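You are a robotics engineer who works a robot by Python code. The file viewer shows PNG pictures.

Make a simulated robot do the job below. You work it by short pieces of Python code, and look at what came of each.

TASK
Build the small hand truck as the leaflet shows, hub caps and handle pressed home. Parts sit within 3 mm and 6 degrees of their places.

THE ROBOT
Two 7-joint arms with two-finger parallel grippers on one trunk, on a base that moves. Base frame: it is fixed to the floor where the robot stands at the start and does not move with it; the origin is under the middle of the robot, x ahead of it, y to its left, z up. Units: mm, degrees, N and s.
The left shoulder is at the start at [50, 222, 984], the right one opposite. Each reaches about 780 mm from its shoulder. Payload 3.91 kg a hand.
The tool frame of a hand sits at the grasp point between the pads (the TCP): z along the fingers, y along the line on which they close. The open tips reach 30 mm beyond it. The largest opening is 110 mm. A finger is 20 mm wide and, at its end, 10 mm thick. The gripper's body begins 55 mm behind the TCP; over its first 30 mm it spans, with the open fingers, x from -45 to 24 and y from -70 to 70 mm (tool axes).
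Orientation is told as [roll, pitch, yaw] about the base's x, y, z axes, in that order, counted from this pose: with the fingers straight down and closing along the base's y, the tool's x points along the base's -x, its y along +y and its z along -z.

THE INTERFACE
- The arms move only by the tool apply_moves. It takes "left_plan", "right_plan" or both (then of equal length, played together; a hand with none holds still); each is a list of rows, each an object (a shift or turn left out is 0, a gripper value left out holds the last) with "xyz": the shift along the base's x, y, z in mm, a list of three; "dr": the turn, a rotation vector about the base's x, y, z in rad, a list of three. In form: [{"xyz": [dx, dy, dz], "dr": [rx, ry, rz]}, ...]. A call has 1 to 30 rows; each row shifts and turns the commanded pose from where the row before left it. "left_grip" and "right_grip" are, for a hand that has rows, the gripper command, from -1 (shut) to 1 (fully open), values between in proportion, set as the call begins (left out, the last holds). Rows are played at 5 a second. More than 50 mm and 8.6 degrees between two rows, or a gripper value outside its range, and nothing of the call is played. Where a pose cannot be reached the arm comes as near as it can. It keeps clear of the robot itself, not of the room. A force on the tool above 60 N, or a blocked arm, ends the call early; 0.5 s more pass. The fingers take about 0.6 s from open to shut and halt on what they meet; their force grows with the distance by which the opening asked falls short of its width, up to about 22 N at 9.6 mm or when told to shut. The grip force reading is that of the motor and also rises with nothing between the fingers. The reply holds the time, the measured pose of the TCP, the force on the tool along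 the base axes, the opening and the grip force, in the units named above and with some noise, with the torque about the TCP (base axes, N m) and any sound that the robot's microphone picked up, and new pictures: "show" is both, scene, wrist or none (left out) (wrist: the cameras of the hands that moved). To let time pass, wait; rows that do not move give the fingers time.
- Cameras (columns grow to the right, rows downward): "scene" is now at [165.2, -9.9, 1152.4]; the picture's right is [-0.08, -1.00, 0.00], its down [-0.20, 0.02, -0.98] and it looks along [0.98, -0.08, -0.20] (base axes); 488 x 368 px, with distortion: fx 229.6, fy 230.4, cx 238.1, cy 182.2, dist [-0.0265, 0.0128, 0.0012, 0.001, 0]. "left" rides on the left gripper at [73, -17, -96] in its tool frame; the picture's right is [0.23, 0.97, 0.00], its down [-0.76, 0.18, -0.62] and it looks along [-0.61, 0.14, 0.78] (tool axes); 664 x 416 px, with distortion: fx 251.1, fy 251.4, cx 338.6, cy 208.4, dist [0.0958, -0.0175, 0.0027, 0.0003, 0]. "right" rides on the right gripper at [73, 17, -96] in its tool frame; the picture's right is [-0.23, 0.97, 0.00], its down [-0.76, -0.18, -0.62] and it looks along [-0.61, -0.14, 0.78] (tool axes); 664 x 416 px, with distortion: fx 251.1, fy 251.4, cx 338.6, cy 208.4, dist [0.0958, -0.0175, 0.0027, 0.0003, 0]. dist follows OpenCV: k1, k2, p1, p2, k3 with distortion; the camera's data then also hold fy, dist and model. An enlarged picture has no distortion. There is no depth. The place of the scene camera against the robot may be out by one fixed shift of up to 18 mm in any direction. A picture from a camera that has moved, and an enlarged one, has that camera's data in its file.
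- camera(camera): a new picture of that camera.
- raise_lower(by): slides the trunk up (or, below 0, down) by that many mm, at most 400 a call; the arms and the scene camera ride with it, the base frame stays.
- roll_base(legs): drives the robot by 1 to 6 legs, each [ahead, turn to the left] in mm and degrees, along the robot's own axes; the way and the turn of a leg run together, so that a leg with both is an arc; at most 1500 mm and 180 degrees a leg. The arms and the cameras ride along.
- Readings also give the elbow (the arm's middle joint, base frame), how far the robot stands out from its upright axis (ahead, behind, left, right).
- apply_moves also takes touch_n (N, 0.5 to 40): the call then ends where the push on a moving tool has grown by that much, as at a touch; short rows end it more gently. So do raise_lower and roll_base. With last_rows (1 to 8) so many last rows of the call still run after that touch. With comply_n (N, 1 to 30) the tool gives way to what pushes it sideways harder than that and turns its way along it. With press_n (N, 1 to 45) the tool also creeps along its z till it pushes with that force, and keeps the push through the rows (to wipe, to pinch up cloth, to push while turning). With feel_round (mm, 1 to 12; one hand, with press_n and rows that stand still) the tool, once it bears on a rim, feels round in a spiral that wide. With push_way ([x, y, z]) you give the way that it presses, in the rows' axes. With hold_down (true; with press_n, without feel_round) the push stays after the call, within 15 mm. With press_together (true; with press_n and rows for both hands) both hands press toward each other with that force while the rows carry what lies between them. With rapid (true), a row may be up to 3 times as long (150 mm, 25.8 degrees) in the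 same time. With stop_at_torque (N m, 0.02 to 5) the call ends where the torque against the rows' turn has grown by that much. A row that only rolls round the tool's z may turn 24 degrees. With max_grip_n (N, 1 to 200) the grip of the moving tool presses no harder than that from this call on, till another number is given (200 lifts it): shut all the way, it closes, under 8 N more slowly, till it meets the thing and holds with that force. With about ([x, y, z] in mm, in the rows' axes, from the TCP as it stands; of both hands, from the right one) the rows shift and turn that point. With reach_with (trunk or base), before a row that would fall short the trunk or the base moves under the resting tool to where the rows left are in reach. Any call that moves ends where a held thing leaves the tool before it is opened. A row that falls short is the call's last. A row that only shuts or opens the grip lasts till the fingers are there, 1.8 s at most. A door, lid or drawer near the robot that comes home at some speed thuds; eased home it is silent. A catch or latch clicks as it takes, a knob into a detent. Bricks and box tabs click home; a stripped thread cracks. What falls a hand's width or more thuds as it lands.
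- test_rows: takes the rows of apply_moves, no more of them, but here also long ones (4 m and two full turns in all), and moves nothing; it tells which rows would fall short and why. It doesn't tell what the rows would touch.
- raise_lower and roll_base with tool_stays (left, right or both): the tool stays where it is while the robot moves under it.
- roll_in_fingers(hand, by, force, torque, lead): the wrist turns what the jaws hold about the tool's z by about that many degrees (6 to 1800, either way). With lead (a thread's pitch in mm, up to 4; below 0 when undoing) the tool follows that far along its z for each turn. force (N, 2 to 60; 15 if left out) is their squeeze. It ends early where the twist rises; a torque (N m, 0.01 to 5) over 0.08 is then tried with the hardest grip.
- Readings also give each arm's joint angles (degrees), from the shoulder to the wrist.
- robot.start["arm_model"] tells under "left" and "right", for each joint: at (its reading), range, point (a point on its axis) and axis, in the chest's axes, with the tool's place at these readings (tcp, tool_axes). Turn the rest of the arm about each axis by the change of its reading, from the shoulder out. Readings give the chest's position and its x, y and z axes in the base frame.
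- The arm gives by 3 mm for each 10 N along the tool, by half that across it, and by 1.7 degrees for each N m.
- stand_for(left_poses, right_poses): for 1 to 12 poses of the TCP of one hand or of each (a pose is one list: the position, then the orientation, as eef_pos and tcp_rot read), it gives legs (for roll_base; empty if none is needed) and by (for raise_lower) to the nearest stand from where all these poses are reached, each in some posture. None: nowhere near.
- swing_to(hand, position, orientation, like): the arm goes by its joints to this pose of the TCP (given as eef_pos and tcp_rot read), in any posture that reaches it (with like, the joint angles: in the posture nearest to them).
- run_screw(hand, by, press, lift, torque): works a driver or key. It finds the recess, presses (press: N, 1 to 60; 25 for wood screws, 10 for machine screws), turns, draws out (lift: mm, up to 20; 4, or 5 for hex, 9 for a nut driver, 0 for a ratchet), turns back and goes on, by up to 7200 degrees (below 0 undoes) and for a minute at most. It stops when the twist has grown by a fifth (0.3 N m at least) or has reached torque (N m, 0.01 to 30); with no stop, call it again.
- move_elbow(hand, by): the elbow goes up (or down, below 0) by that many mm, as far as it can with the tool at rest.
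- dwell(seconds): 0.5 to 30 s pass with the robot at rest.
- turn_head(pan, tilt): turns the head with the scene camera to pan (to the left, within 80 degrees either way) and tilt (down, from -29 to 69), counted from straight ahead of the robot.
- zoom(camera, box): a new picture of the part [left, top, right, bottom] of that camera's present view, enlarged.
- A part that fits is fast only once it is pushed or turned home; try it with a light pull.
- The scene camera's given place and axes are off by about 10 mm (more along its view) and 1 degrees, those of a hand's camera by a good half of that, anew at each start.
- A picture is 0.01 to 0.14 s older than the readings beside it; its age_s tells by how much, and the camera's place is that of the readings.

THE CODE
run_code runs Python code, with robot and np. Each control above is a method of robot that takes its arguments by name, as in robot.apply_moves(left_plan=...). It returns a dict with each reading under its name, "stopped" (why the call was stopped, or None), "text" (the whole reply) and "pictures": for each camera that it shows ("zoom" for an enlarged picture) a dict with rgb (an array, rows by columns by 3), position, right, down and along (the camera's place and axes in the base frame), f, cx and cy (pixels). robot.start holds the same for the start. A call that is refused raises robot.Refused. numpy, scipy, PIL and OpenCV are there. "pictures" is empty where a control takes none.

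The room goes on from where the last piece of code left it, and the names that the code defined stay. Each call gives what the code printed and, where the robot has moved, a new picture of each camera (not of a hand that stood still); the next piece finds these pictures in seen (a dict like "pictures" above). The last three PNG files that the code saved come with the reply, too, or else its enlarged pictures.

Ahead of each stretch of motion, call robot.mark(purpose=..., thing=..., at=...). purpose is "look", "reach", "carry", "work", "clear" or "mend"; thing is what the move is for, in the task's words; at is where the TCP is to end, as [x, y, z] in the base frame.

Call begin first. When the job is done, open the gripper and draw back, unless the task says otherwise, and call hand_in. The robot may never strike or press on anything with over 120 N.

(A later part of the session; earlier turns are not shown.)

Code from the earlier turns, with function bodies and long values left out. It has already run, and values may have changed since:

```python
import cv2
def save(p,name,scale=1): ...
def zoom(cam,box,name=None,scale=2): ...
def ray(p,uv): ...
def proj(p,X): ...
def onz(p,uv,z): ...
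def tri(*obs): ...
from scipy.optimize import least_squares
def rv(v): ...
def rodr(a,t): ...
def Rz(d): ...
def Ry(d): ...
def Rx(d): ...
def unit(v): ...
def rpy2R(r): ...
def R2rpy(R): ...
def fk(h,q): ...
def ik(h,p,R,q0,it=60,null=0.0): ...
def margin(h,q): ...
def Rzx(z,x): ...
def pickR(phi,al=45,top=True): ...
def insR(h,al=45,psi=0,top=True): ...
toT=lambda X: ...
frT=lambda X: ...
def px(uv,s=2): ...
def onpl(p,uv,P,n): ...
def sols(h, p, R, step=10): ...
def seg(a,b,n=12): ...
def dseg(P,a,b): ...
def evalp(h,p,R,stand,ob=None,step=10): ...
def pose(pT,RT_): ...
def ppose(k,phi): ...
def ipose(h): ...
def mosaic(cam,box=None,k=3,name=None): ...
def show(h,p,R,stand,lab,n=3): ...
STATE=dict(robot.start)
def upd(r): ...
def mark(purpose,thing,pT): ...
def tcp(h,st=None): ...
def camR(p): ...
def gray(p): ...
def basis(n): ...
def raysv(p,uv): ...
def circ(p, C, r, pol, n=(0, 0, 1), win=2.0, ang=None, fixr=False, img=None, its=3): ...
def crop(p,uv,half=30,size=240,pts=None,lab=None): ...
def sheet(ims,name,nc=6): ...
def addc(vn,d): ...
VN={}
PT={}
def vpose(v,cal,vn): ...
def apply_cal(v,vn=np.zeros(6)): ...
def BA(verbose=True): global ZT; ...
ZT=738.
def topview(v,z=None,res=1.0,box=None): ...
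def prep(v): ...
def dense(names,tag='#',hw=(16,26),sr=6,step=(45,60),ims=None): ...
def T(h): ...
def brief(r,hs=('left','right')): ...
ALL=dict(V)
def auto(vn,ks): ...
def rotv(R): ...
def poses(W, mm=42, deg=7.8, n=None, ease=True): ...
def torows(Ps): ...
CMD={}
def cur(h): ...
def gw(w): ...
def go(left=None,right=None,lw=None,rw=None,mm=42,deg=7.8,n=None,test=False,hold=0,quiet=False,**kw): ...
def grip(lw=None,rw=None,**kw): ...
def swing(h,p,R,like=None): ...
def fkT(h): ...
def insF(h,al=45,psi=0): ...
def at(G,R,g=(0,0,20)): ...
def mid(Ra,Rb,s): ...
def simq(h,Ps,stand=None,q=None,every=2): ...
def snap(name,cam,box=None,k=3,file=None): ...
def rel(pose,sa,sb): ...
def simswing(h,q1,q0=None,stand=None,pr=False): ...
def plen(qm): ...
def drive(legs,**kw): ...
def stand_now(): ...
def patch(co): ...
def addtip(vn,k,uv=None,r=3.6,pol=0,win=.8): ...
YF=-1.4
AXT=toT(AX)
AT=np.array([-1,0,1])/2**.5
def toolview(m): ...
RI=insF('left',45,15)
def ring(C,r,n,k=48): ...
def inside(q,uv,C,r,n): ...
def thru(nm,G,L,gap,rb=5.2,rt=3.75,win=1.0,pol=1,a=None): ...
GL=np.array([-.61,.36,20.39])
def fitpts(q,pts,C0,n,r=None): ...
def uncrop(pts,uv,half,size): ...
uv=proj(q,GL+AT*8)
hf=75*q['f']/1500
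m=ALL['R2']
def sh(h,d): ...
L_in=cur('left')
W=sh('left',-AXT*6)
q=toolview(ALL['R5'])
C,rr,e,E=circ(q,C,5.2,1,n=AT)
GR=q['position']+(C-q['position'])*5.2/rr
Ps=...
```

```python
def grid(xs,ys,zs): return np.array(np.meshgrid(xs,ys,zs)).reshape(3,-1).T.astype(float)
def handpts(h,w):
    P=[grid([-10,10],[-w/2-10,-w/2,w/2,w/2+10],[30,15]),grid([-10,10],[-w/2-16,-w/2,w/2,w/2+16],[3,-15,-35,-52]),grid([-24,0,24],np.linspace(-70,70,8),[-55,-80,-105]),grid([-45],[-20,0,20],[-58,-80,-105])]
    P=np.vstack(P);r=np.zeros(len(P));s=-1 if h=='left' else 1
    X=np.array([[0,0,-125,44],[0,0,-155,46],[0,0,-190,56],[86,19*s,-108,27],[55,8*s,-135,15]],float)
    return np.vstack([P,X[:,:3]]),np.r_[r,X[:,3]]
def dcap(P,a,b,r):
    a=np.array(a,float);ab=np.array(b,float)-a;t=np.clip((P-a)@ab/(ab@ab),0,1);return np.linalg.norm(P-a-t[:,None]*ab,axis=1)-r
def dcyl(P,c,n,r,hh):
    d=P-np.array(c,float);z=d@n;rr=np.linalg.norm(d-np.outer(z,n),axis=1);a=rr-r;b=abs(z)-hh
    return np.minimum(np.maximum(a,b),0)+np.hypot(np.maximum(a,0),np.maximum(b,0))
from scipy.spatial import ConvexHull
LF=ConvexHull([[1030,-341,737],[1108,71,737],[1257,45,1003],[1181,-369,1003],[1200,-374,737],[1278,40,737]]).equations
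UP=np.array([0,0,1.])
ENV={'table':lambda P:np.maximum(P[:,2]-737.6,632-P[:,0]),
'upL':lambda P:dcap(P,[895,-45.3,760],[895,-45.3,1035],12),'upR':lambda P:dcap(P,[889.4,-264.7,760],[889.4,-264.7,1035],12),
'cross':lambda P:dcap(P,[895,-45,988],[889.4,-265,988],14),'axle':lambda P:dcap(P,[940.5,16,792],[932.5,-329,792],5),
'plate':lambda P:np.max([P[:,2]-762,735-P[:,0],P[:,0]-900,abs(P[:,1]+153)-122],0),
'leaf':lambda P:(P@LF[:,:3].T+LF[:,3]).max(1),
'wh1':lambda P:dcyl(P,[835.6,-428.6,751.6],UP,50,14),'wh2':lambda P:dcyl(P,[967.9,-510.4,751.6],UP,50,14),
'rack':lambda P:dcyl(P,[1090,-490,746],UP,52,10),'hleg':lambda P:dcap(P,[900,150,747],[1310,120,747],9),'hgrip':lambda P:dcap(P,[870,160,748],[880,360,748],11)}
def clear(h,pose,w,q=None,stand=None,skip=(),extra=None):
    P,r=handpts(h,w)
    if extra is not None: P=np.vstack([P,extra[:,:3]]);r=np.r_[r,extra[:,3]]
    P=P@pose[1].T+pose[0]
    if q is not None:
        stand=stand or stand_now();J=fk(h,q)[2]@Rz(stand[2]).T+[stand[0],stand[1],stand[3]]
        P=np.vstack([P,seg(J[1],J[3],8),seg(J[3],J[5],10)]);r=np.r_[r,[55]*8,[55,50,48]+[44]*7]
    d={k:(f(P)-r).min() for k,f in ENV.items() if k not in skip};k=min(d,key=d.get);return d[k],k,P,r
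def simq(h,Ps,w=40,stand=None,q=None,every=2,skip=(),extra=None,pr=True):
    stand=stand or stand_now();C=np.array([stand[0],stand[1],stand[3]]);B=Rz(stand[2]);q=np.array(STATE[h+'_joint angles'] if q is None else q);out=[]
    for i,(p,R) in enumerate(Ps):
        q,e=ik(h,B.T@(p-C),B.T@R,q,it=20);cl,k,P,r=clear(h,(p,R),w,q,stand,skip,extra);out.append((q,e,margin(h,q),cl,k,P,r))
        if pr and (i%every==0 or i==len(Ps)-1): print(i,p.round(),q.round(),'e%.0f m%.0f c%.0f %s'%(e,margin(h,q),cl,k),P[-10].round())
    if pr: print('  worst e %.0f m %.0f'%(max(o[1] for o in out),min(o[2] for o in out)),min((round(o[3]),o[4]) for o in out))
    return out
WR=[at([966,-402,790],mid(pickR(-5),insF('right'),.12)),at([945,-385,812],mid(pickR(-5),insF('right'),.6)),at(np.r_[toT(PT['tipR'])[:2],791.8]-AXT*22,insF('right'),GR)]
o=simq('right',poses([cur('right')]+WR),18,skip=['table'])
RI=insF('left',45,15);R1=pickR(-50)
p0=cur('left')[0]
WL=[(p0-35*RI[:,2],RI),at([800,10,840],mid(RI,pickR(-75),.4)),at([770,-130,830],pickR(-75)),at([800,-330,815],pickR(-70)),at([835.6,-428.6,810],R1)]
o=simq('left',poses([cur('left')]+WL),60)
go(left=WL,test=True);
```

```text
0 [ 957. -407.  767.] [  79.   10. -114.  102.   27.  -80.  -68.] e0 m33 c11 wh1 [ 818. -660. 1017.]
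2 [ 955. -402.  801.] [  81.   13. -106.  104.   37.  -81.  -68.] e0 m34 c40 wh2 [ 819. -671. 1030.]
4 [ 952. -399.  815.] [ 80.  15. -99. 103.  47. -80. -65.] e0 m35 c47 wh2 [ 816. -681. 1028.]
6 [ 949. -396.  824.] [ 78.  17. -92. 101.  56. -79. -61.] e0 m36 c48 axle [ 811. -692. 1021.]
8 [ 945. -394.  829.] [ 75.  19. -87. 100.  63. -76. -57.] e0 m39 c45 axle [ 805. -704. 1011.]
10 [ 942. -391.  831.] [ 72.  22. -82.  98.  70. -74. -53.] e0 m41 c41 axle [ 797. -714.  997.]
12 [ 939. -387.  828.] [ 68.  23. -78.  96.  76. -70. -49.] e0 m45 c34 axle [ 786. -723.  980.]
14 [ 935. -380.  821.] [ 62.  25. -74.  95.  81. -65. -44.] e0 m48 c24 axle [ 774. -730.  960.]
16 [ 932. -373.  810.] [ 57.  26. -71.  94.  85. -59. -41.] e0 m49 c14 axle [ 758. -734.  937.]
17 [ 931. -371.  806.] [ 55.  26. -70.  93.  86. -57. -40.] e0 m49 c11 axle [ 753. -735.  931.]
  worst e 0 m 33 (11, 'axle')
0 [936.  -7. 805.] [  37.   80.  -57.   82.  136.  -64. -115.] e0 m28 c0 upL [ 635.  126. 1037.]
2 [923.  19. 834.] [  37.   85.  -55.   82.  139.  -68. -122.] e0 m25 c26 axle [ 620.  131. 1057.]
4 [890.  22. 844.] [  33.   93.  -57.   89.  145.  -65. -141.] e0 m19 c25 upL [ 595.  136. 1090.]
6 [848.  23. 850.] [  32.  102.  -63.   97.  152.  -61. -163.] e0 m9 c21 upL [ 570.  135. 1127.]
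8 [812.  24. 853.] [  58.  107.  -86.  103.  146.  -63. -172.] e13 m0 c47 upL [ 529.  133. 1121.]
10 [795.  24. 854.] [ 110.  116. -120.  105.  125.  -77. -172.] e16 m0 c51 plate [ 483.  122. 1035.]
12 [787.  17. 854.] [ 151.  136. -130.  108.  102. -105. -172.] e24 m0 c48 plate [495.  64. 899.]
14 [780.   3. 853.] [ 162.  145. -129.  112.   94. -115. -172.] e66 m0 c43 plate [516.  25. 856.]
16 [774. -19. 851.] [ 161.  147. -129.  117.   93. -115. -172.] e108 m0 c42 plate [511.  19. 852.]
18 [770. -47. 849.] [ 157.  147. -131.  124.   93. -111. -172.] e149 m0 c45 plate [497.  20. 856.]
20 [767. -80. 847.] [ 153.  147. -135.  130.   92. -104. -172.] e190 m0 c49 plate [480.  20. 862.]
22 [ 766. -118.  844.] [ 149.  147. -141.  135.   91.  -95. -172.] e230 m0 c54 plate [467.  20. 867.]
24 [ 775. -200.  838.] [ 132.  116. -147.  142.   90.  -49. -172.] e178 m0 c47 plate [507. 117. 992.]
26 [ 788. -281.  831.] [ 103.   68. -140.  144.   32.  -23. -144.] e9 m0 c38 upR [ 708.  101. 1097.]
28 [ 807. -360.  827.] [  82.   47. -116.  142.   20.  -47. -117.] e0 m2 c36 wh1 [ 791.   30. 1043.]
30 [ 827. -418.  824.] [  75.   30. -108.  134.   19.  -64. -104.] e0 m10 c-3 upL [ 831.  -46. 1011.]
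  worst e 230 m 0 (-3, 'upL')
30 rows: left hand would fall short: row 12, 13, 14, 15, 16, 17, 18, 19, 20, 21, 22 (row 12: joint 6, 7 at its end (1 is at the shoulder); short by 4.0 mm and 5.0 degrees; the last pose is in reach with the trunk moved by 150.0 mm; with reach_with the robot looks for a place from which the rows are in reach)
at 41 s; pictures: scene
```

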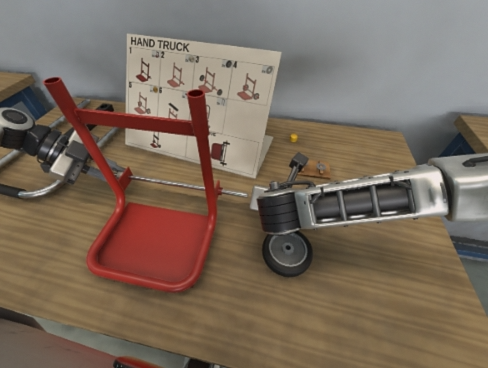

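```python
WL=[(p0-55*RI[:,2],RI)]
mark('clear','spacer',WL[0][0])
r=grip(lw=32)
mark('carry','second spacer',WR[-1][0])
r=go(left=WL,right=WR)
snap('R6','right',[290,145,390,210],6,'a.png');snap('L8','left',[240,130,440,260],3,'b.png');snap('S5','scene',[205,165,285,225],6,'c.png');
```

```text
t 41.2 stopped: None chest [ 499.19 -378.57 1083.5 ]
  left [936.23  -7.2  805.3 ] F [ 0.76 -0.39  0.  ] M [0.01 0.04 0.01] w 31.9 g 0.1 q [  36.   81.  -57.   82.  136.  -64. -115.] E [ 634.  124. 1038.]
  + left_mean force [-0.12, 0.56, 0.17]
  + right_mean force [0.22, -0.19, 1.55]
  + left joints allow a turn about the tool's z of [60.0, -290.0]
  + stops so far 1
t 45.0 stopped: None chest [ 499.29 -378.58 1083.9 ]
  left [926.4   31.94 842.5 ] F [-0.54 -0.34  0.4 ] M [ 0.02 -0.01 -0.04] w 31.9 g 0.1 q [  37.   85.  -54.   79.  139.  -71. -117.] E [ 621.  129. 1059.]
  right [ 932.6  -370.43  806.1 ] F [-0.52 -0.14 -0.1 ] M [-0.02 -0.02  0.03] w 17.1 g 22.3 q [ 55.  26. -70.  93.  86. -57. -40.] E [ 753. -735.  931.]
  + left joints allow a turn about the tool's z of [50.0, -290.0]
  + right joints allow a turn about the tool's z of [210.0, -130.0]
  + stops so far 1
   err [-0.71  0.03 -0.41] [-0.07 -0.17  0.18]
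   err [ 1.13  0.64 -0.27] [ 0.1 -0.   0.3]
at 45 s; pictures: scene, right, left, a.png, b.png, c.png
```

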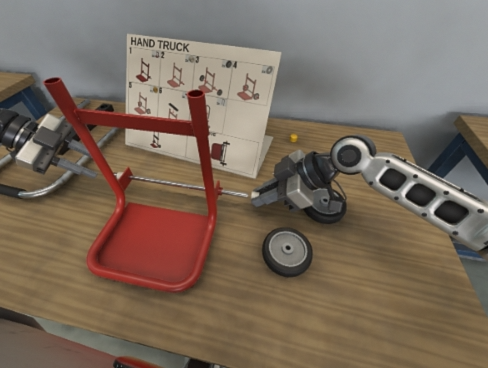

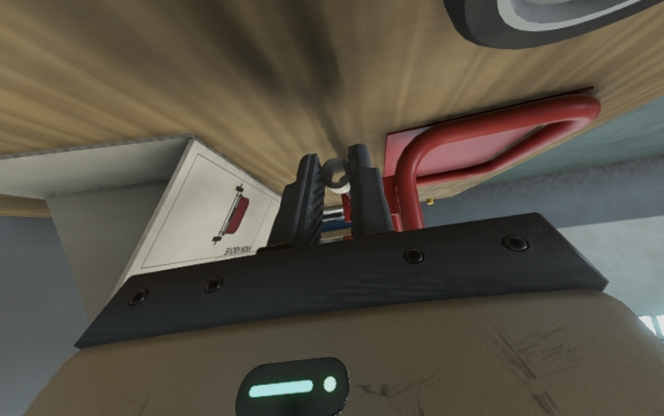

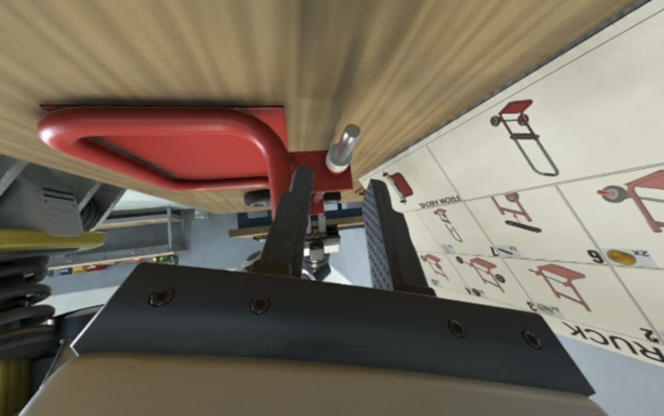

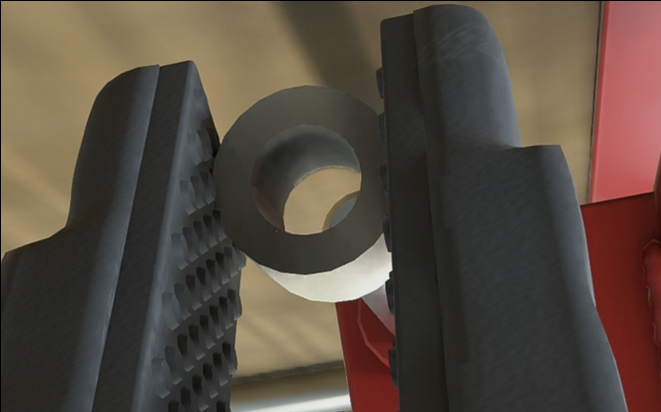

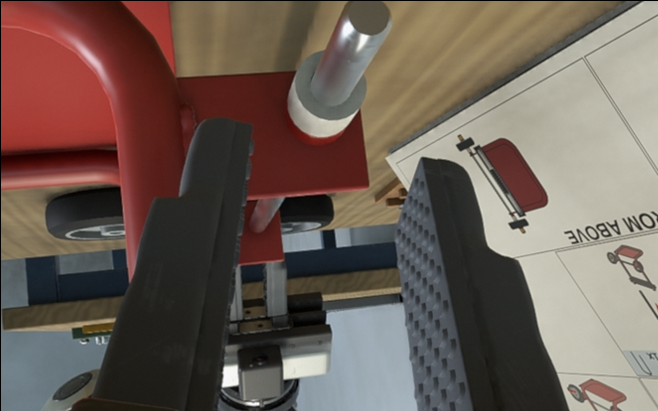

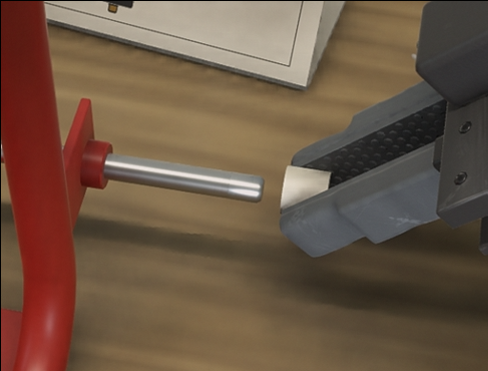

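```python
m=snap('S6','scene',[30,20,290,300],4);apply_cal(m,VN['S3']);print(m['nom'][0]-ALL['S3']['nom'][0],np.degrees(rotv(m['nom'][1]@ALL['S3']['nom'][1].T)))
def track(a,b,X,half=22,sr=25):
    # where the patch round world point X of view a lies in view b (like views)
    ua=proj(a,X);ub=proj(b,X);s=b['f']/a['f']
    A=crop(a,ua,half,2*half);B=crop(b,ub,(half+sr)*s,2*(half+sr))
    c=cv2.matchTemplate(B,A,cv2.TM_CCOEFF_NORMED);y,x=np.unravel_index(c.argmax(),c.shape)
    y=np.clip(y,1,2*sr-1);x=np.clip(x,1,2*sr-1)
    dx=(c[y,x+1]-c[y,x-1])/2/(2*c[y,x]-c[y,x+1]-c[y,x-1]);dy=(c[y+1,x]-c[y-1,x])/2/(2*c[y,x]-c[y+1,x]-c[y-1,x])
    return ub+np.array([x+dx-sr,y+dy-sr])*s,c.max()
for k in ('lfTL','lfTR','lfBR','wh1','soL','soR','tipR','brL'):
    uv,c=track(ALL['S3'],m,PT[k]);print(k,uv-proj(m,PT[k]),round(c,2),toT(onz(m,uv,PT[k][2])-PT[k]))
q=toolview(ALL['R6']);sheet([crop(q,(330,210),50,600)],'a.png')
```

```text
[ 0.  -0.1  0.4] [ 0. -0. -0.]
lfTL [-0.02  0.03] 1.0 [-0.07 -0.02  0.  ]
lfTR [0.04 0.09] 0.99 [-0.14 -0.03  0.  ]
lfBR [ 0.21 -0.28] 0.63 [ 0.27 -0.11  0.  ]
wh1 [-0.07 -0.07] 0.38 [0.03 0.04 0.  ]
soL [-0.12 -0.06] 1.0 [0.04 0.08 0.  ]
soR [ 0.37 -0.09] 1.0 [ 0.08 -0.1   0.  ]
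tipR [-6.05 -1.05] 0.78 [0.18 3.4  0.  ]
brL [ 0.2  -0.21] 0.99 [ 0.19 -0.03  0.  ]
at 45 s; pictures: a.png
```

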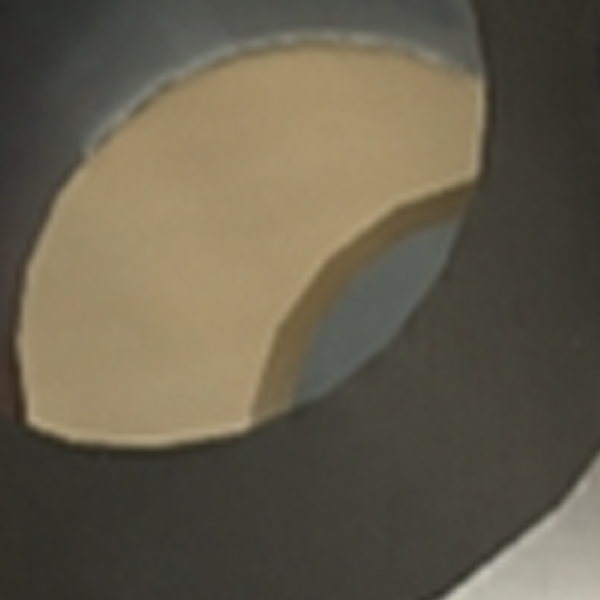

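```python
RR=insF('right')
m=ALL['S5'];apply_cal(m,VN['S3'])
a_=onz(m,(264,189),791.8);b_=onz(m,(283,192),791.8);print(toT(a_),toT(b_),toT(onz(m,(105,166),791.8)))
for pts,g,r_ in (([(297,395),(302,365),(325,310),(360,268),(400,240),(455,221)],6.5,4),([(252,420),(258,385),(280,328),(322,268),(390,213),(440,191),(470,183)],7.5,5)):
    C0=GR+AT*(16+g);C,rr,e=fitpts(q,uncrop(pts,(330,210),50,600),C0,AT,r_);print(RR@(C-C0),rr,e)
C0=GR+AT*16;C,rr,e=fitpts(q,uncrop([(27,415),(20,340),(35,255),(90,155),(170,85),(250,50),(330,38),(410,47),(478,77)],(330,210),50,600),C0,AT,5.2);print('far rim',RR@(C-C0),e)
print(fkT('right')[0]-CMD['right'][0])
```

```text
[ 931.14 -335.74  791.8 ] [ 930.91 -342.79  791.8 ] [ 932.13 -275.94  791.8 ]
[-2.41  0.06  0.89] 4 0.04434817016140399
[-2.46  0.06  1.07] 5 0.009587168807814881
far rim [-0.04  0.    0.08] 0.025302678241727702
[ 0.1   1.52 -0.03]
at 45 s; pictures: none, as the robot has not moved
```

```python
W1=sh('right',np.array([-2.42,0,.95])+AXT*3.5)
mark('carry','second spacer',W1[0]+AXT*62)
r=go(right=[W1],n=1,quiet=True)
snap('R7','right',[290,145,390,210],6,'a.png')
R_in=cur('right')
r=go(right=[sh('right',AXT*62.5)],n=12,touch_n=3.5)
print((T('right')[0]-R_in[0])@AXT)
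snap('R8','right',[290,145,390,210],6,'b.png');snap('S7','scene',[195,165,275,225],6,'c.png');
```

```text
t 47.6 stopped: stopped in row 7 (right hand): the force on the tool changed by as much as was asked; the commanded pose now lies on the row's line, as far along as the tool got chest [ 499.3  -378.48 1083.9 ]
  right [ 930.25 -340.34  807.6 ] F [-0.58  0.17 -1.  ] M [-0.01 -0.02 -0.07] w 16.9 g 22.5 q [ 56.  21. -71.  91.  83. -57. -36.] E [ 763. -711.  929.]
  + right joints allow a turn about the tool's z of [210.0, -130.0]
  + stops so far 1
  + stopped in row 7 (right hand) the force on the tool changed by as much as was asked; the commanded pose now lies on the row's line, as far along as the tool got
   err [ -0.41 -35.25   0.28] [-0.4  -0.13  0.16]
27.249430738941037
at 48 s; pictures: scene, right, a.png, b.png, c.png
```

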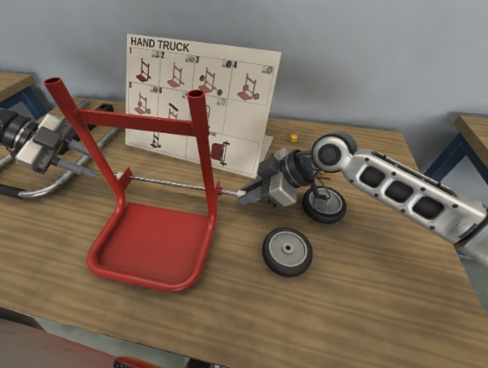

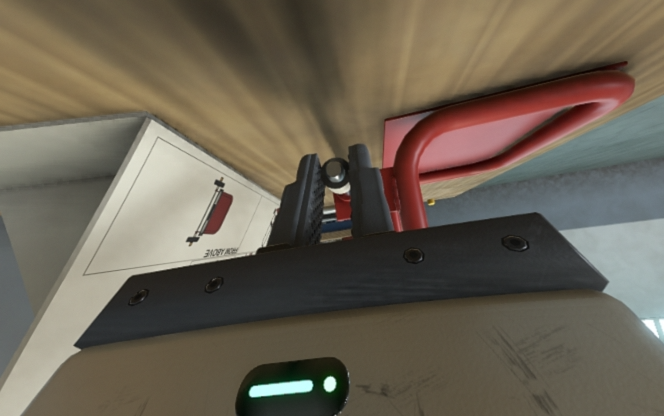

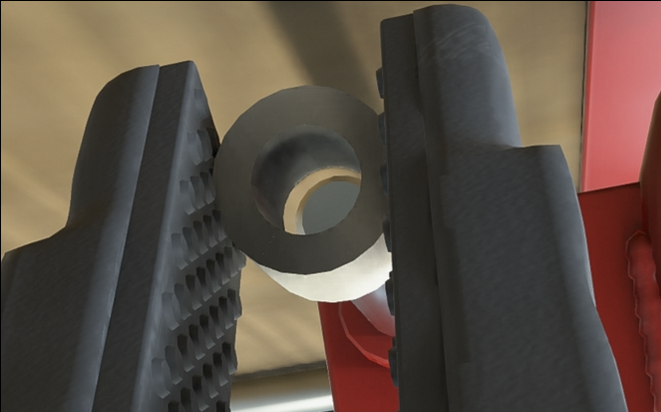

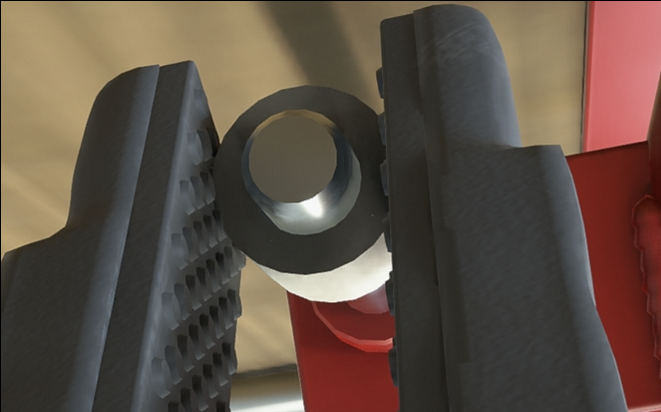

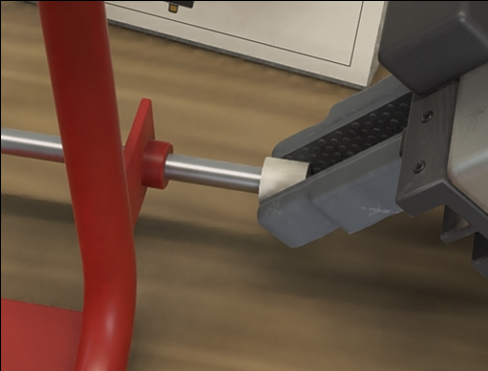

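```python
m=ALL['S7'];apply_cal(m,VN['S3']);print(toT(onz(m,(261,179),791.8)),toT(onz(m,(166,166),791.8)))
CMD['right']=(R_in[0]+AXT*27.3,R_in[1])
r=go(right=[sh('right',AXT*35.5)],n=7,touch_n=5)
print((T('right')[0]-R_in[0])@AXT)
snap('S8','scene',[195,165,275,225],6,'c.png');
```

```text
[ 931.89 -311.92  791.8 ] [ 932.13 -276.04  791.8 ]
t 49.6 stopped: None chest [ 499.47 -378.7  1083.9 ]
  right [ 932.04 -306.71  806.3 ] F [-0.91 -1.7  -3.1 ] M [-0.14  0.01 -0.04] w 16.9 g 22.1 q [ 56.  16. -72.  88.  80. -56. -34.] E [ 773. -683.  925.]
  + right joints allow a turn about the tool's z of [210.0, -140.0]
  + stops so far 1
   err [ 1.37 -1.93 -1.02] [-0.1   0.14  0.14]
60.90735103890527
at 50 s; pictures: scene, right, c.png
```

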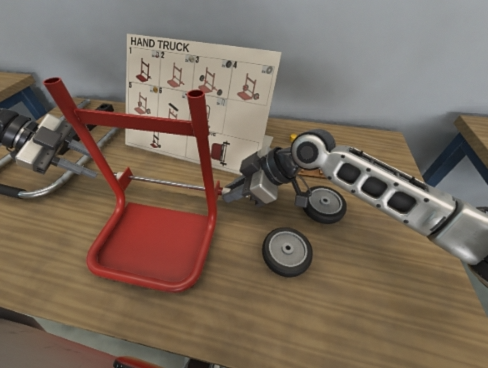

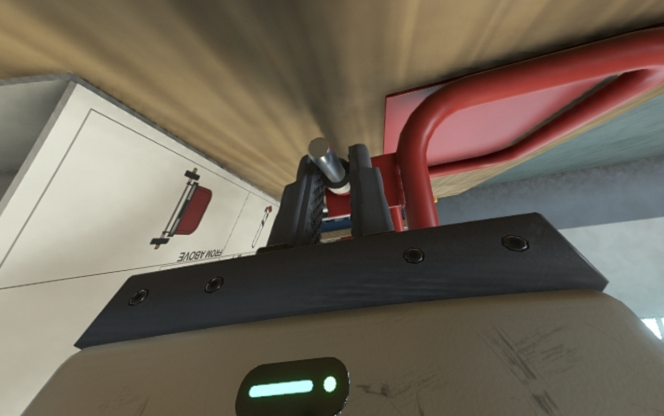

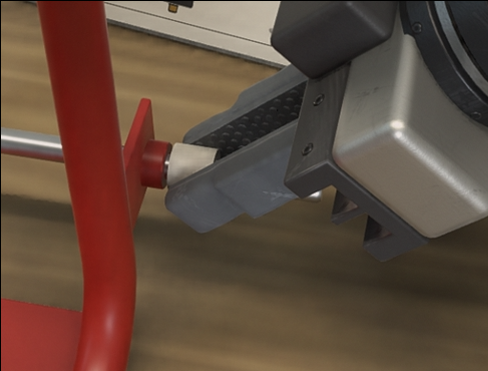

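```python
p0=cur('right')[0];R2=pickR(0)
TIPR=R_in[0]+RR@GR+AXT*(16+4);TIPR[2]-=.5
TIPL=L_in[0]+RI@GL-AXT*(16+2)
print(TIPR,TIPL,np.linalg.norm(TIPL-TIPR),np.degrees(np.arctan2(*(TIPL-TIPR)[:2])))
WR1=[(p0-55*RR[:,2],RR)]
WR2=[at([950,-430,845],mid(RR,R2,.5)),at([967.9,-510.4,805],R2)]
o=simq('right',poses([cur('right')]+WR1+WR2),110,every=3)
mark('clear','second spacer',WR1[0][0])
r=grip(rw=32)
Ps=poses([cur('right')]+WR1+WR2)
def play(h,Ps,w=None,quiet=False,**kw):
    a={h+'_plan':torows(Ps)}
    if w is not None: a[h+'_grip']=gw(w)
    r=upd(robot.apply_moves(**a,**kw))
    if r['stopped']: CMD.pop(h,None)
    else: CMD[h]=Ps[-1]
    if not quiet or r['stopped']: brief(r,[h]);print('   err',T(h)[0]-Ps[-1][0],np.degrees(rotv(T(h)[1]@Ps[-1][1].T)))
    return r
r=play('right',Ps[:3],quiet=True)
mark('reach','wheel',Ps[-1][0])
if not r['stopped']: r=play('right',Ps[2:],110)
snap('R9','right',[190,60,490,290],3,'a.png');
```

```text
[ 930.1  -332.62  792.25] [940.9   21.83 791.93] 354.61250194372496 1.744877555174612
0 [ 931. -305.  807.] [ 56.  16. -72.  88.  80. -56. -34.] e0 m39 c5 upR [ 774. -683.  926.]
3 [ 930. -363.  852.] [ 62.  24. -70.  97.  84. -64. -37.] e0 m47 c59 wh1 [ 774. -727.  957.]
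6 [ 937. -400.  861.] [ 69.  26. -74. 100.  79. -72. -49.] e0 m43 c48 wh1 [ 783. -737.  990.]
9 [ 944. -428.  864.] [ 74.  28. -79. 104.  71. -77. -60.] e0 m38 c51 wh1 [ 788. -743. 1014.]
12 [ 948. -459.  859.] [ 78.  30. -86. 110.  60. -79. -70.] e0 m34 c43 wh2 [ 784. -756. 1030.]
15 [ 952. -488.  841.] [ 79.  34. -95. 117.  43. -78. -79.] e0 m27 c34 wh2 [ 775. -771. 1033.]
18 [ 954. -510.  819.] [  78.   37. -105.  120.   24.  -75.  -85.] e0 m24 c26 wh2 [ 765. -784. 1028.]
  worst e 0 m 24 (5, 'upR')
t 50.5 stopped: None chest [ 499.29 -378.58 1083.9 ]
  right [ 931.47 -304.73  807.7 ] F [-0.29  0.13  0.  ] M [-0.01 -0.04 -0.05] w 31.9 g 0.1 q [ 56.  16. -72.  88.  80. -56. -34.] E [ 775. -683.  926.]
  + left_mean force [0.24, 0.1, 0.2]
  + right_mean force [0.37, -0.59, -0.7]
  + right joints allow a turn about the tool's z of [210.0, -140.0]
  + stops so far 1
t 54.9 stopped: None chest [ 499.29 -378.58 1083.3 ]
  right [ 954.08 -509.55  818.9 ] F [-0.98  0.22 -0.1 ] M [-0.01  0.    0.  ] w 110.2 g 0.0 q [  78.   37. -104.  120.   24.  -75.  -86.] E [ 763. -784. 1026.]
  + right joints allow a turn about the tool's z of [290.0, -120.0]
  + stops so far 1
   err [ 0.32  0.85 -0.24] [ 0.  -0.1  0.2]
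at 55 s; pictures: scene, right, a.png
```

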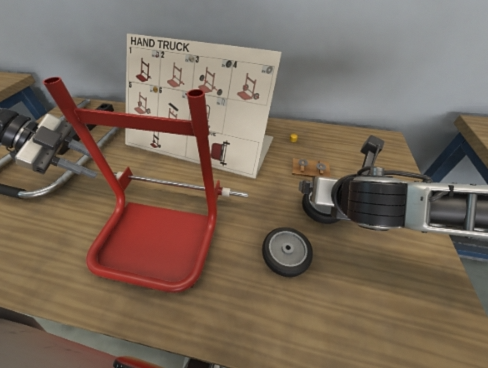

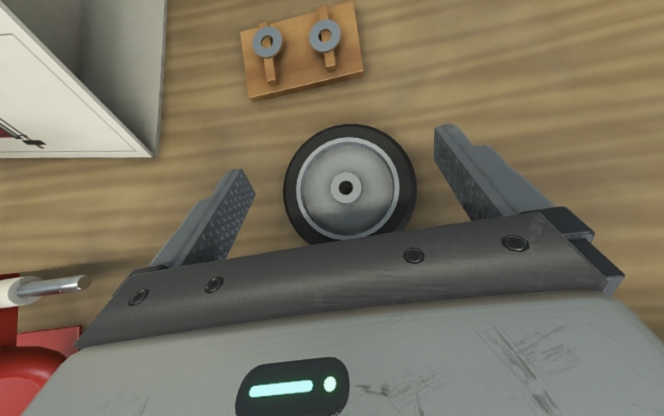

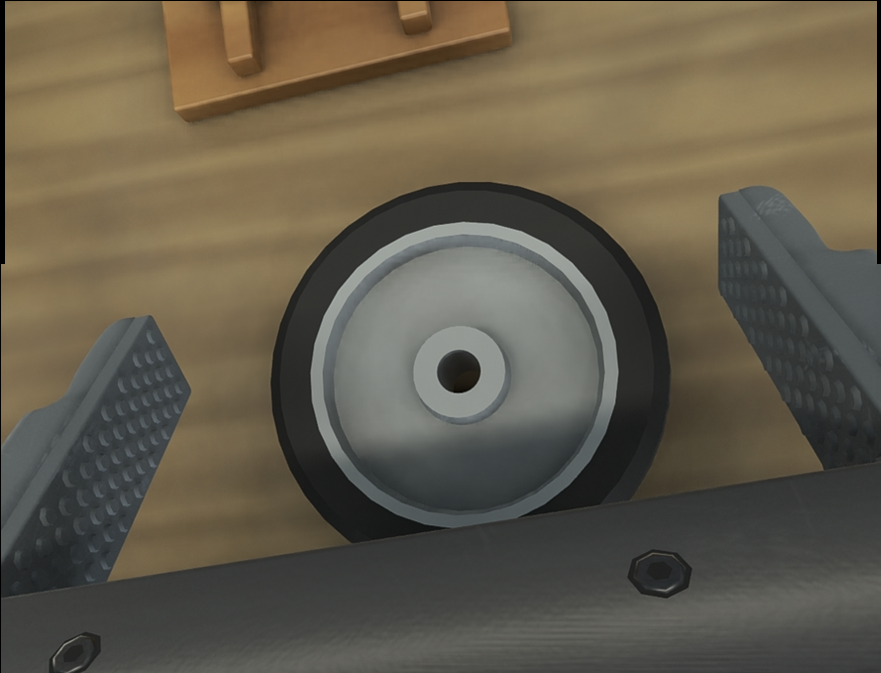

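```python
def cmdview(m):
    # picture placed by the commanded pose of its hand (table frame)
    q=toolview(m);p,R=m['cmd'][m['cam']];Rc=R@camR(q);q['position']=p+R@q['position'];q['right'],q['down'],q['along']=Rc.T;return q
q=cmdview(ALL['R9'])
C,rr,e,E=circ(q,onz(q,(459,371),765.6),5.2,1);print(C,rr,e)
C2,r2,e,E=circ(q,C,35.5,-1,ang=np.arange(0,360,4));print(C2,r2,e)
C3,r3,e,E=circ(q,C-[0,0,6],48,1,win=3);print(C3,r3,e)
snap('R9b','right',[220,0,380,100],4)
if r3<51.5:
    W=at([C[0]+.5,C[1],ZT+2.4+14.14],R2)
    mark('reach','wheel',W[0])
    r=go(right=[W],mm=20)
    if np.linalg.norm(r['right_force'])<3: r=grip(rw=0)
snap('R10','right',[190,60,490,290],3,'a.png');
```

```text
[ 966.97 -510.33  765.6 ] 5.176597276517693 0.0048346653010473695
[ 966.75 -510.41  765.6 ] 36.61180019158097 0.058770996197786474
[ 967.01 -510.24  759.6 ] 49.06345022172341 0.07758484992638515
t 56.1 stopped: None chest [ 499.29 -378.58 1083.3 ]
  right [ 952.15 -511.34  767.8 ] F [-0.71 -0.02 -0.1 ] M [ 0.01 -0.    0.02] w 110.1 g 0.0 q [  72.   35. -107.  115.   16.  -72.  -83.] E [ 763. -778.  999.]
  + right joints allow a turn about the tool's z of [280.0, -120.0]
  + stops so far 1
   err [-1.18 -1.01 -0.53] [ 0.  -0.1  0.1]
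t 56.8 stopped: None chest [ 499.29 -378.58 1083.2 ]
  right [ 952.03 -511.52  767.8 ] F [-0.26  0.33 -0.1 ] M [ 0.01 -0.    0.  ] w 99.4 g 21.8 q [  72.   35. -107.  115.   16.  -72.  -83.] E [ 763. -778.  999.]
  + left_mean force [0.01, 0.14, 0.0]
  + right_mean force [-0.18, 0.35, 0.45]
  + right joints allow a turn about the tool's z of [280.0, -120.0]
  + stops so far 1
at 57 s; pictures: scene, right, a.png
```

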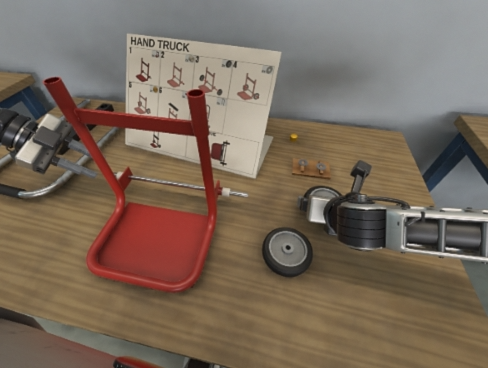

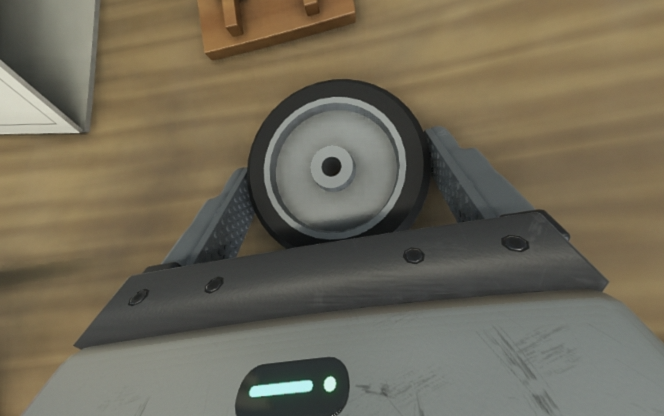

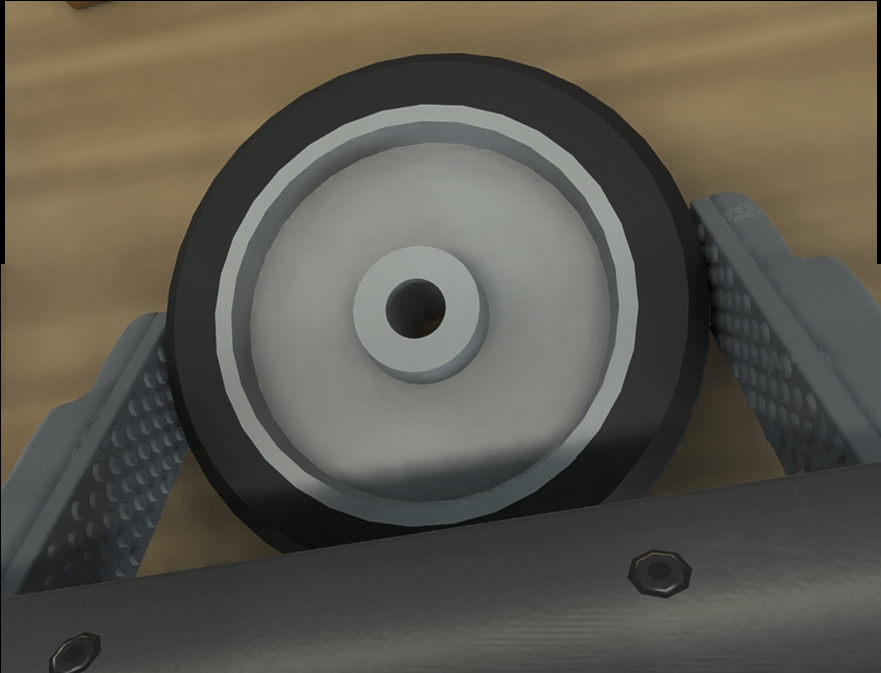

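```python
def inhand(nm,G0,r=5.2,pol=1,a=None,win=2):
    q=toolview(ALL[nm]);C,rr,e,E=circ(q,G0,r,pol,n=AT if a is None else a,win=win);print(nm,'in hand',C,'r %.3f e %.3f'%(rr,e),'by size',q['position']+(C-q['position'])*r/rr);return C
GW=inhand('R10',np.array([0,0,20])-AT*11.4);inhand('R10',GW,36.6,-1)
def wheelpts(G): return np.c_[np.vstack([ring(G+AT*5,45,AT,16),ring(G+AT*23,45,AT,16),[G+AT*23]]),np.full(33,5)]
ENV.pop('wh2')
YF=-1.5;AX=frT(Rz(YF)@[0,1,0]);AXT=toT(AX);RR=insF('right');RI=insF('left',45,15)
WR=[at([964,-498,792],mid(R2,RR,.1)),at([945,-425,820],mid(R2,RR,.62)),at(TIPR-AXT*(28+6),RR,GW)]
Ps=poses([cur('right')]+WR);o=simq('right',Ps,100,extra=wheelpts(GW))
if min(x[3] for x in o[1:])>5 and min(x[2] for x in o)>10:
    mark('carry','wheel',Ps[-1][0]);r=play('right',Ps)
    snap('R11','right',[190,60,490,290],3,'a.png');snap('R11z','right',[290,135,390,200],6,'b.png');snap('S9','scene',[205,160,285,220],6,'c.png')
    inhand('R11',GW);inhand('R11',GW,36.6,-1)
```

```text
R10 in hand [ 8.78 -0.18 12.65] r 5.213 e 0.000 by size [ 8.93 -0.13 12.38]
R10 in hand [ 8.56  0.   12.44] r 36.610 e 0.058 by size [ 8.58  0.01 12.41]
0 [ 953. -510.  768.] [  72.   35. -107.  114.   17.  -72.  -83.] e0 m30 c-0 table [ 762. -776.  999.]
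2 [ 952. -499.  807.] [  76.   35. -100.  117.   31.  -75.  -81.] e0 m27 c30 table [ 768. -775. 1016.]
4 [ 950. -484.  821.] [ 76.  33. -94. 114.  45. -76. -77.] e0 m30 c33 table [ 773. -768. 1018.]
6 [ 948. -468.  830.] [ 75.  32. -88. 110.  56. -76. -71.] e0 m34 c35 table [ 777. -762. 1015.]
8 [ 945. -453.  836.] [ 73.  31. -83. 106.  65. -76. -66.] e0 m38 c34 table [ 778. -757. 1008.]
10 [ 943. -436.  838.] [ 70.  30. -79. 103.  72. -74. -60.] e0 m41 c30 wh1 [ 777. -752.  996.]
12 [ 939. -417.  836.] [ 67.  29. -75.  99.  78. -70. -53.] e0 m45 c25 wh1 [ 774. -748.  981.]
14 [ 935. -397.  827.] [ 62.  28. -72.  97.  82. -66. -46.] e0 m47 c21 table [ 767. -743.  960.]
16 [ 930. -375.  812.] [ 56.  27. -70.  95.  85. -59. -40.] e0 m49 c8 table [ 756. -736.  935.]
17 [ 929. -369.  807.] [ 54.  26. -69.  94.  85. -57. -39.] e0 m49 c5 table [ 752. -735.  929.]
  worst e 0 m 27 (0, 'table')
at 57 s; pictures: none, as the robot has not moved
```

```python
mark('carry','wheel',Ps[-1][0]);r=play('right',Ps)
snap('R11','right',[190,60,490,290],3,'a.png');snap('R11z','right',[290,135,390,200],6,'b.png');snap('S9','scene',[205,160,285,220],6,'c.png')
inhand('R11',GW);inhand('R11',GW,36.6,-1)
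```

```text
t 60.7 stopped: None chest [ 499.3  -379.29 1083.4 ]
  right [ 929.78 -369.59  807.1 ] F [ 0.08  0.7  -2.3 ] M [-0.   -0.02  0.02] w 99.5 g 22.5 q [ 55.  26. -70.  94.  86. -57. -39.] E [ 751. -733.  929.]
  + right joints allow a turn about the tool's z of [210.0, -130.0]
  + stops so far 1
   err [ 0.82 -0.24 -0.3 ] [0.1  0.07 0.07]
R11 in hand [ 8.8  -0.14 12.68] r 5.197 e 0.053 by size [ 8.77 -0.15 12.74]
R11 in hand [ 8.58  0.01 12.45] r 36.613 e 0.059 by size [ 8.6   0.01 12.41]
at 61 s; pictures: scene, right, a.png, b.png, c.png
```

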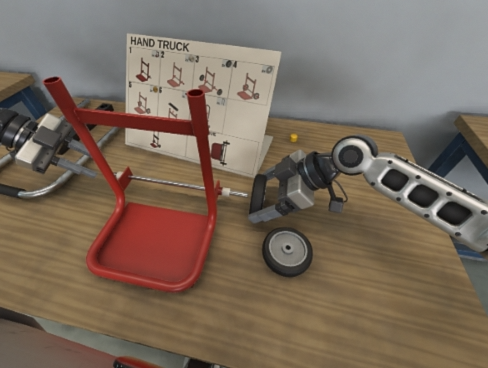

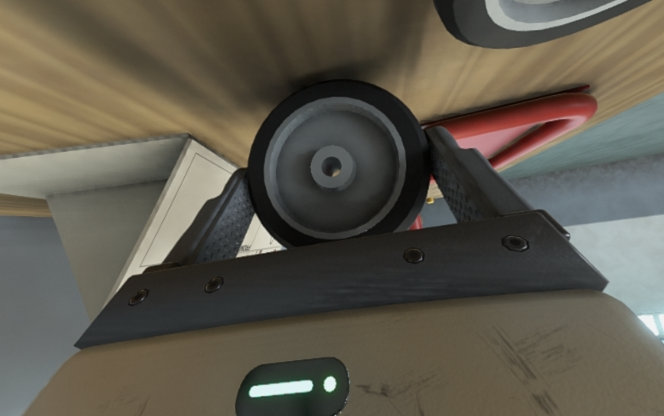

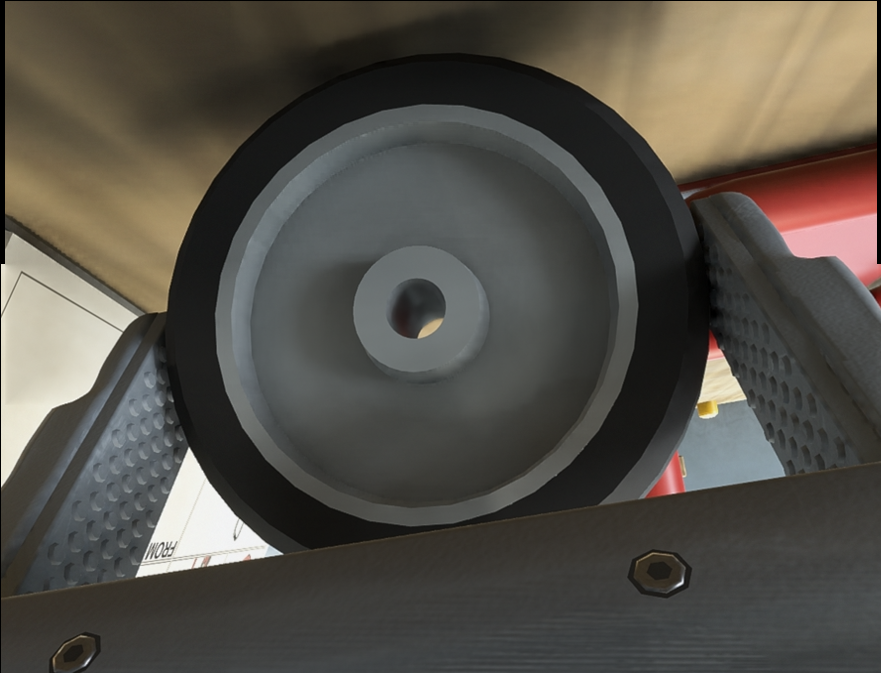

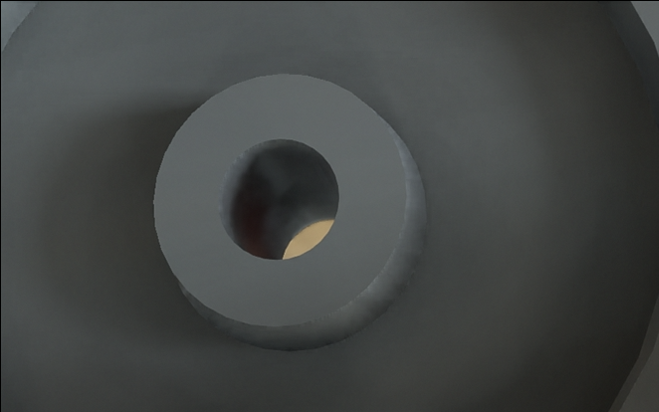

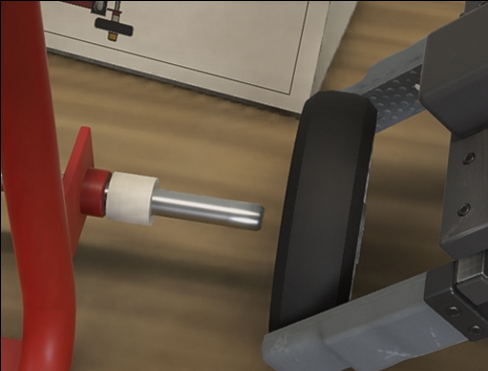

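```python
q=toolview(ALL['R7'])
C0=GR+AT*(16+4);C,rr,e,E=circ(q,C0,4,-1 ,n=AT,win=.8,fixr=True,img=-(q['rgb'][...,0].astype(float)-q['rgb'][...,2]),ang=[t for t in range(0,360,4) if inside(q,proj(q,ring(C0,4,AT,360)[t]),GR,4.6,AT)]);print('R7',RR@(C-C0),e)
mark('carry','wheel',cur('right')[0]+AXT*50)
r=go(right=[sh('right',AXT*4.5+[0,0,.8])],n=1)
m=snap('R12','right',[290,135,390,200],6);q=toolview(m);uv=proj(q,GW+AT*14)
sheet([crop(q,uv,50,600),crop(q,uv,50,600,pts=np.vstack([proj(q,ring(GW+AT*28,5.2,AT)),proj(q,ring(GW+AT*30.5,5,AT,24))]))],'a.png')
```

```text
R7 [-0.11  0.   -0.53] 0.004448277402198775
t 61.1 stopped: None chest [ 499.33 -379.09 1083.4 ]
  right [ 929.16 -367.2   807.9 ] F [ 0.25 -0.43 -2.2 ] M [-0.08  0.02 -0.01] w 99.5 g 21.5 q [ 55.  26. -70.  94.  85. -57. -39.] E [ 755. -732.  929.]
  + right joints allow a turn about the tool's z of [210.0, -130.0]
  + stops so far 1
   err [ 0.08 -2.35 -0.3 ] [-0.   0.   0.2]
at 61 s; pictures: scene, right, a.png
```

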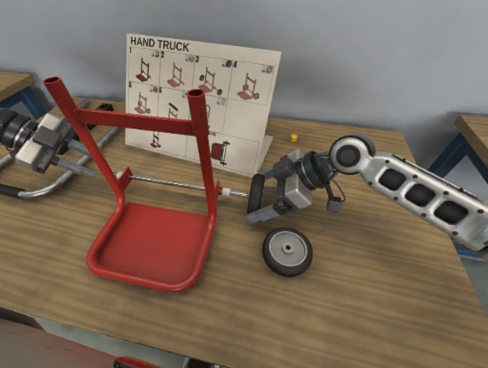

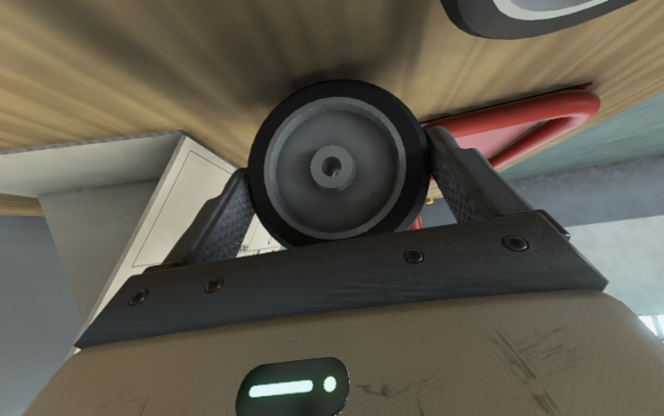

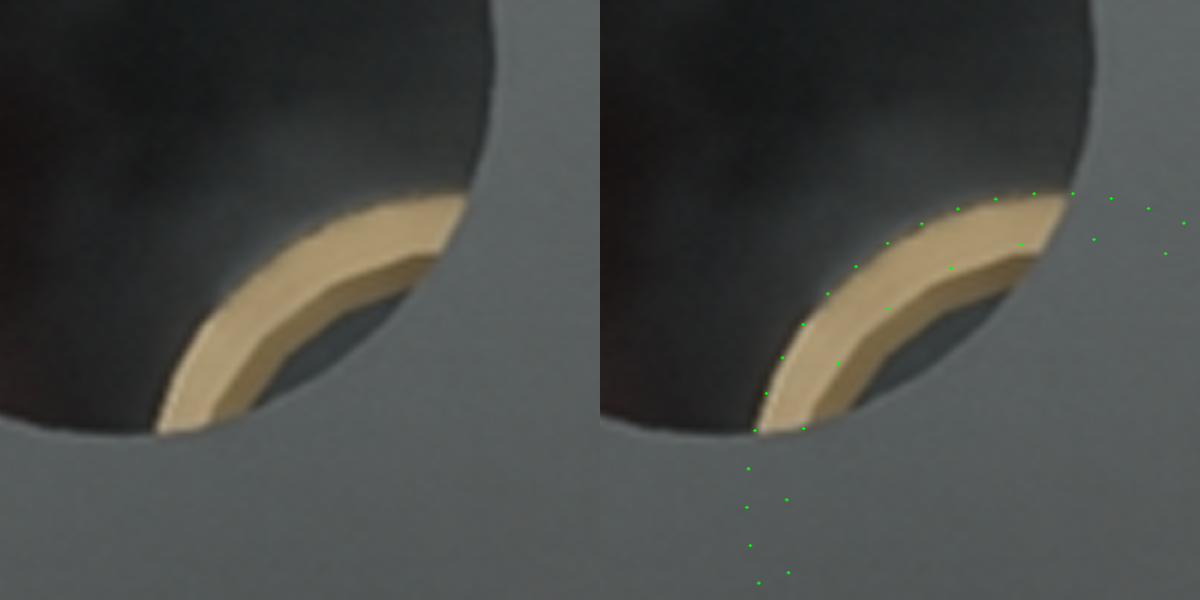

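```python
R_in=cur('right')
r=go(right=[sh('right',AXT*47)],n=11,touch_n=5)
print((T('right')[0]-R_in[0])@AXT)
snap('R13','right',[290,135,390,200],6,'b.png');snap('S10','scene',[195,160,275,220],6,'c.png');
```

```text
t 63.6 stopped: None chest [ 499.24 -378.98 1084.9 ]
  right [ 930.33 -320.21  806.9 ] F [-1.08 -1.48 -1.5 ] M [-0.05 -0.    0.02] w 99.5 g 22.5 q [ 57.  18. -73.  89.  82. -55. -35.] E [ 770. -697.  929.]
  + right joints allow a turn about the tool's z of [210.0, -140.0]
  + stops so far 1
   err [ 0.02 -2.34 -1.3 ] [-0.   0.   0.2]
44.65860474077741
at 64 s; pictures: scene, right, b.png, c.png
```

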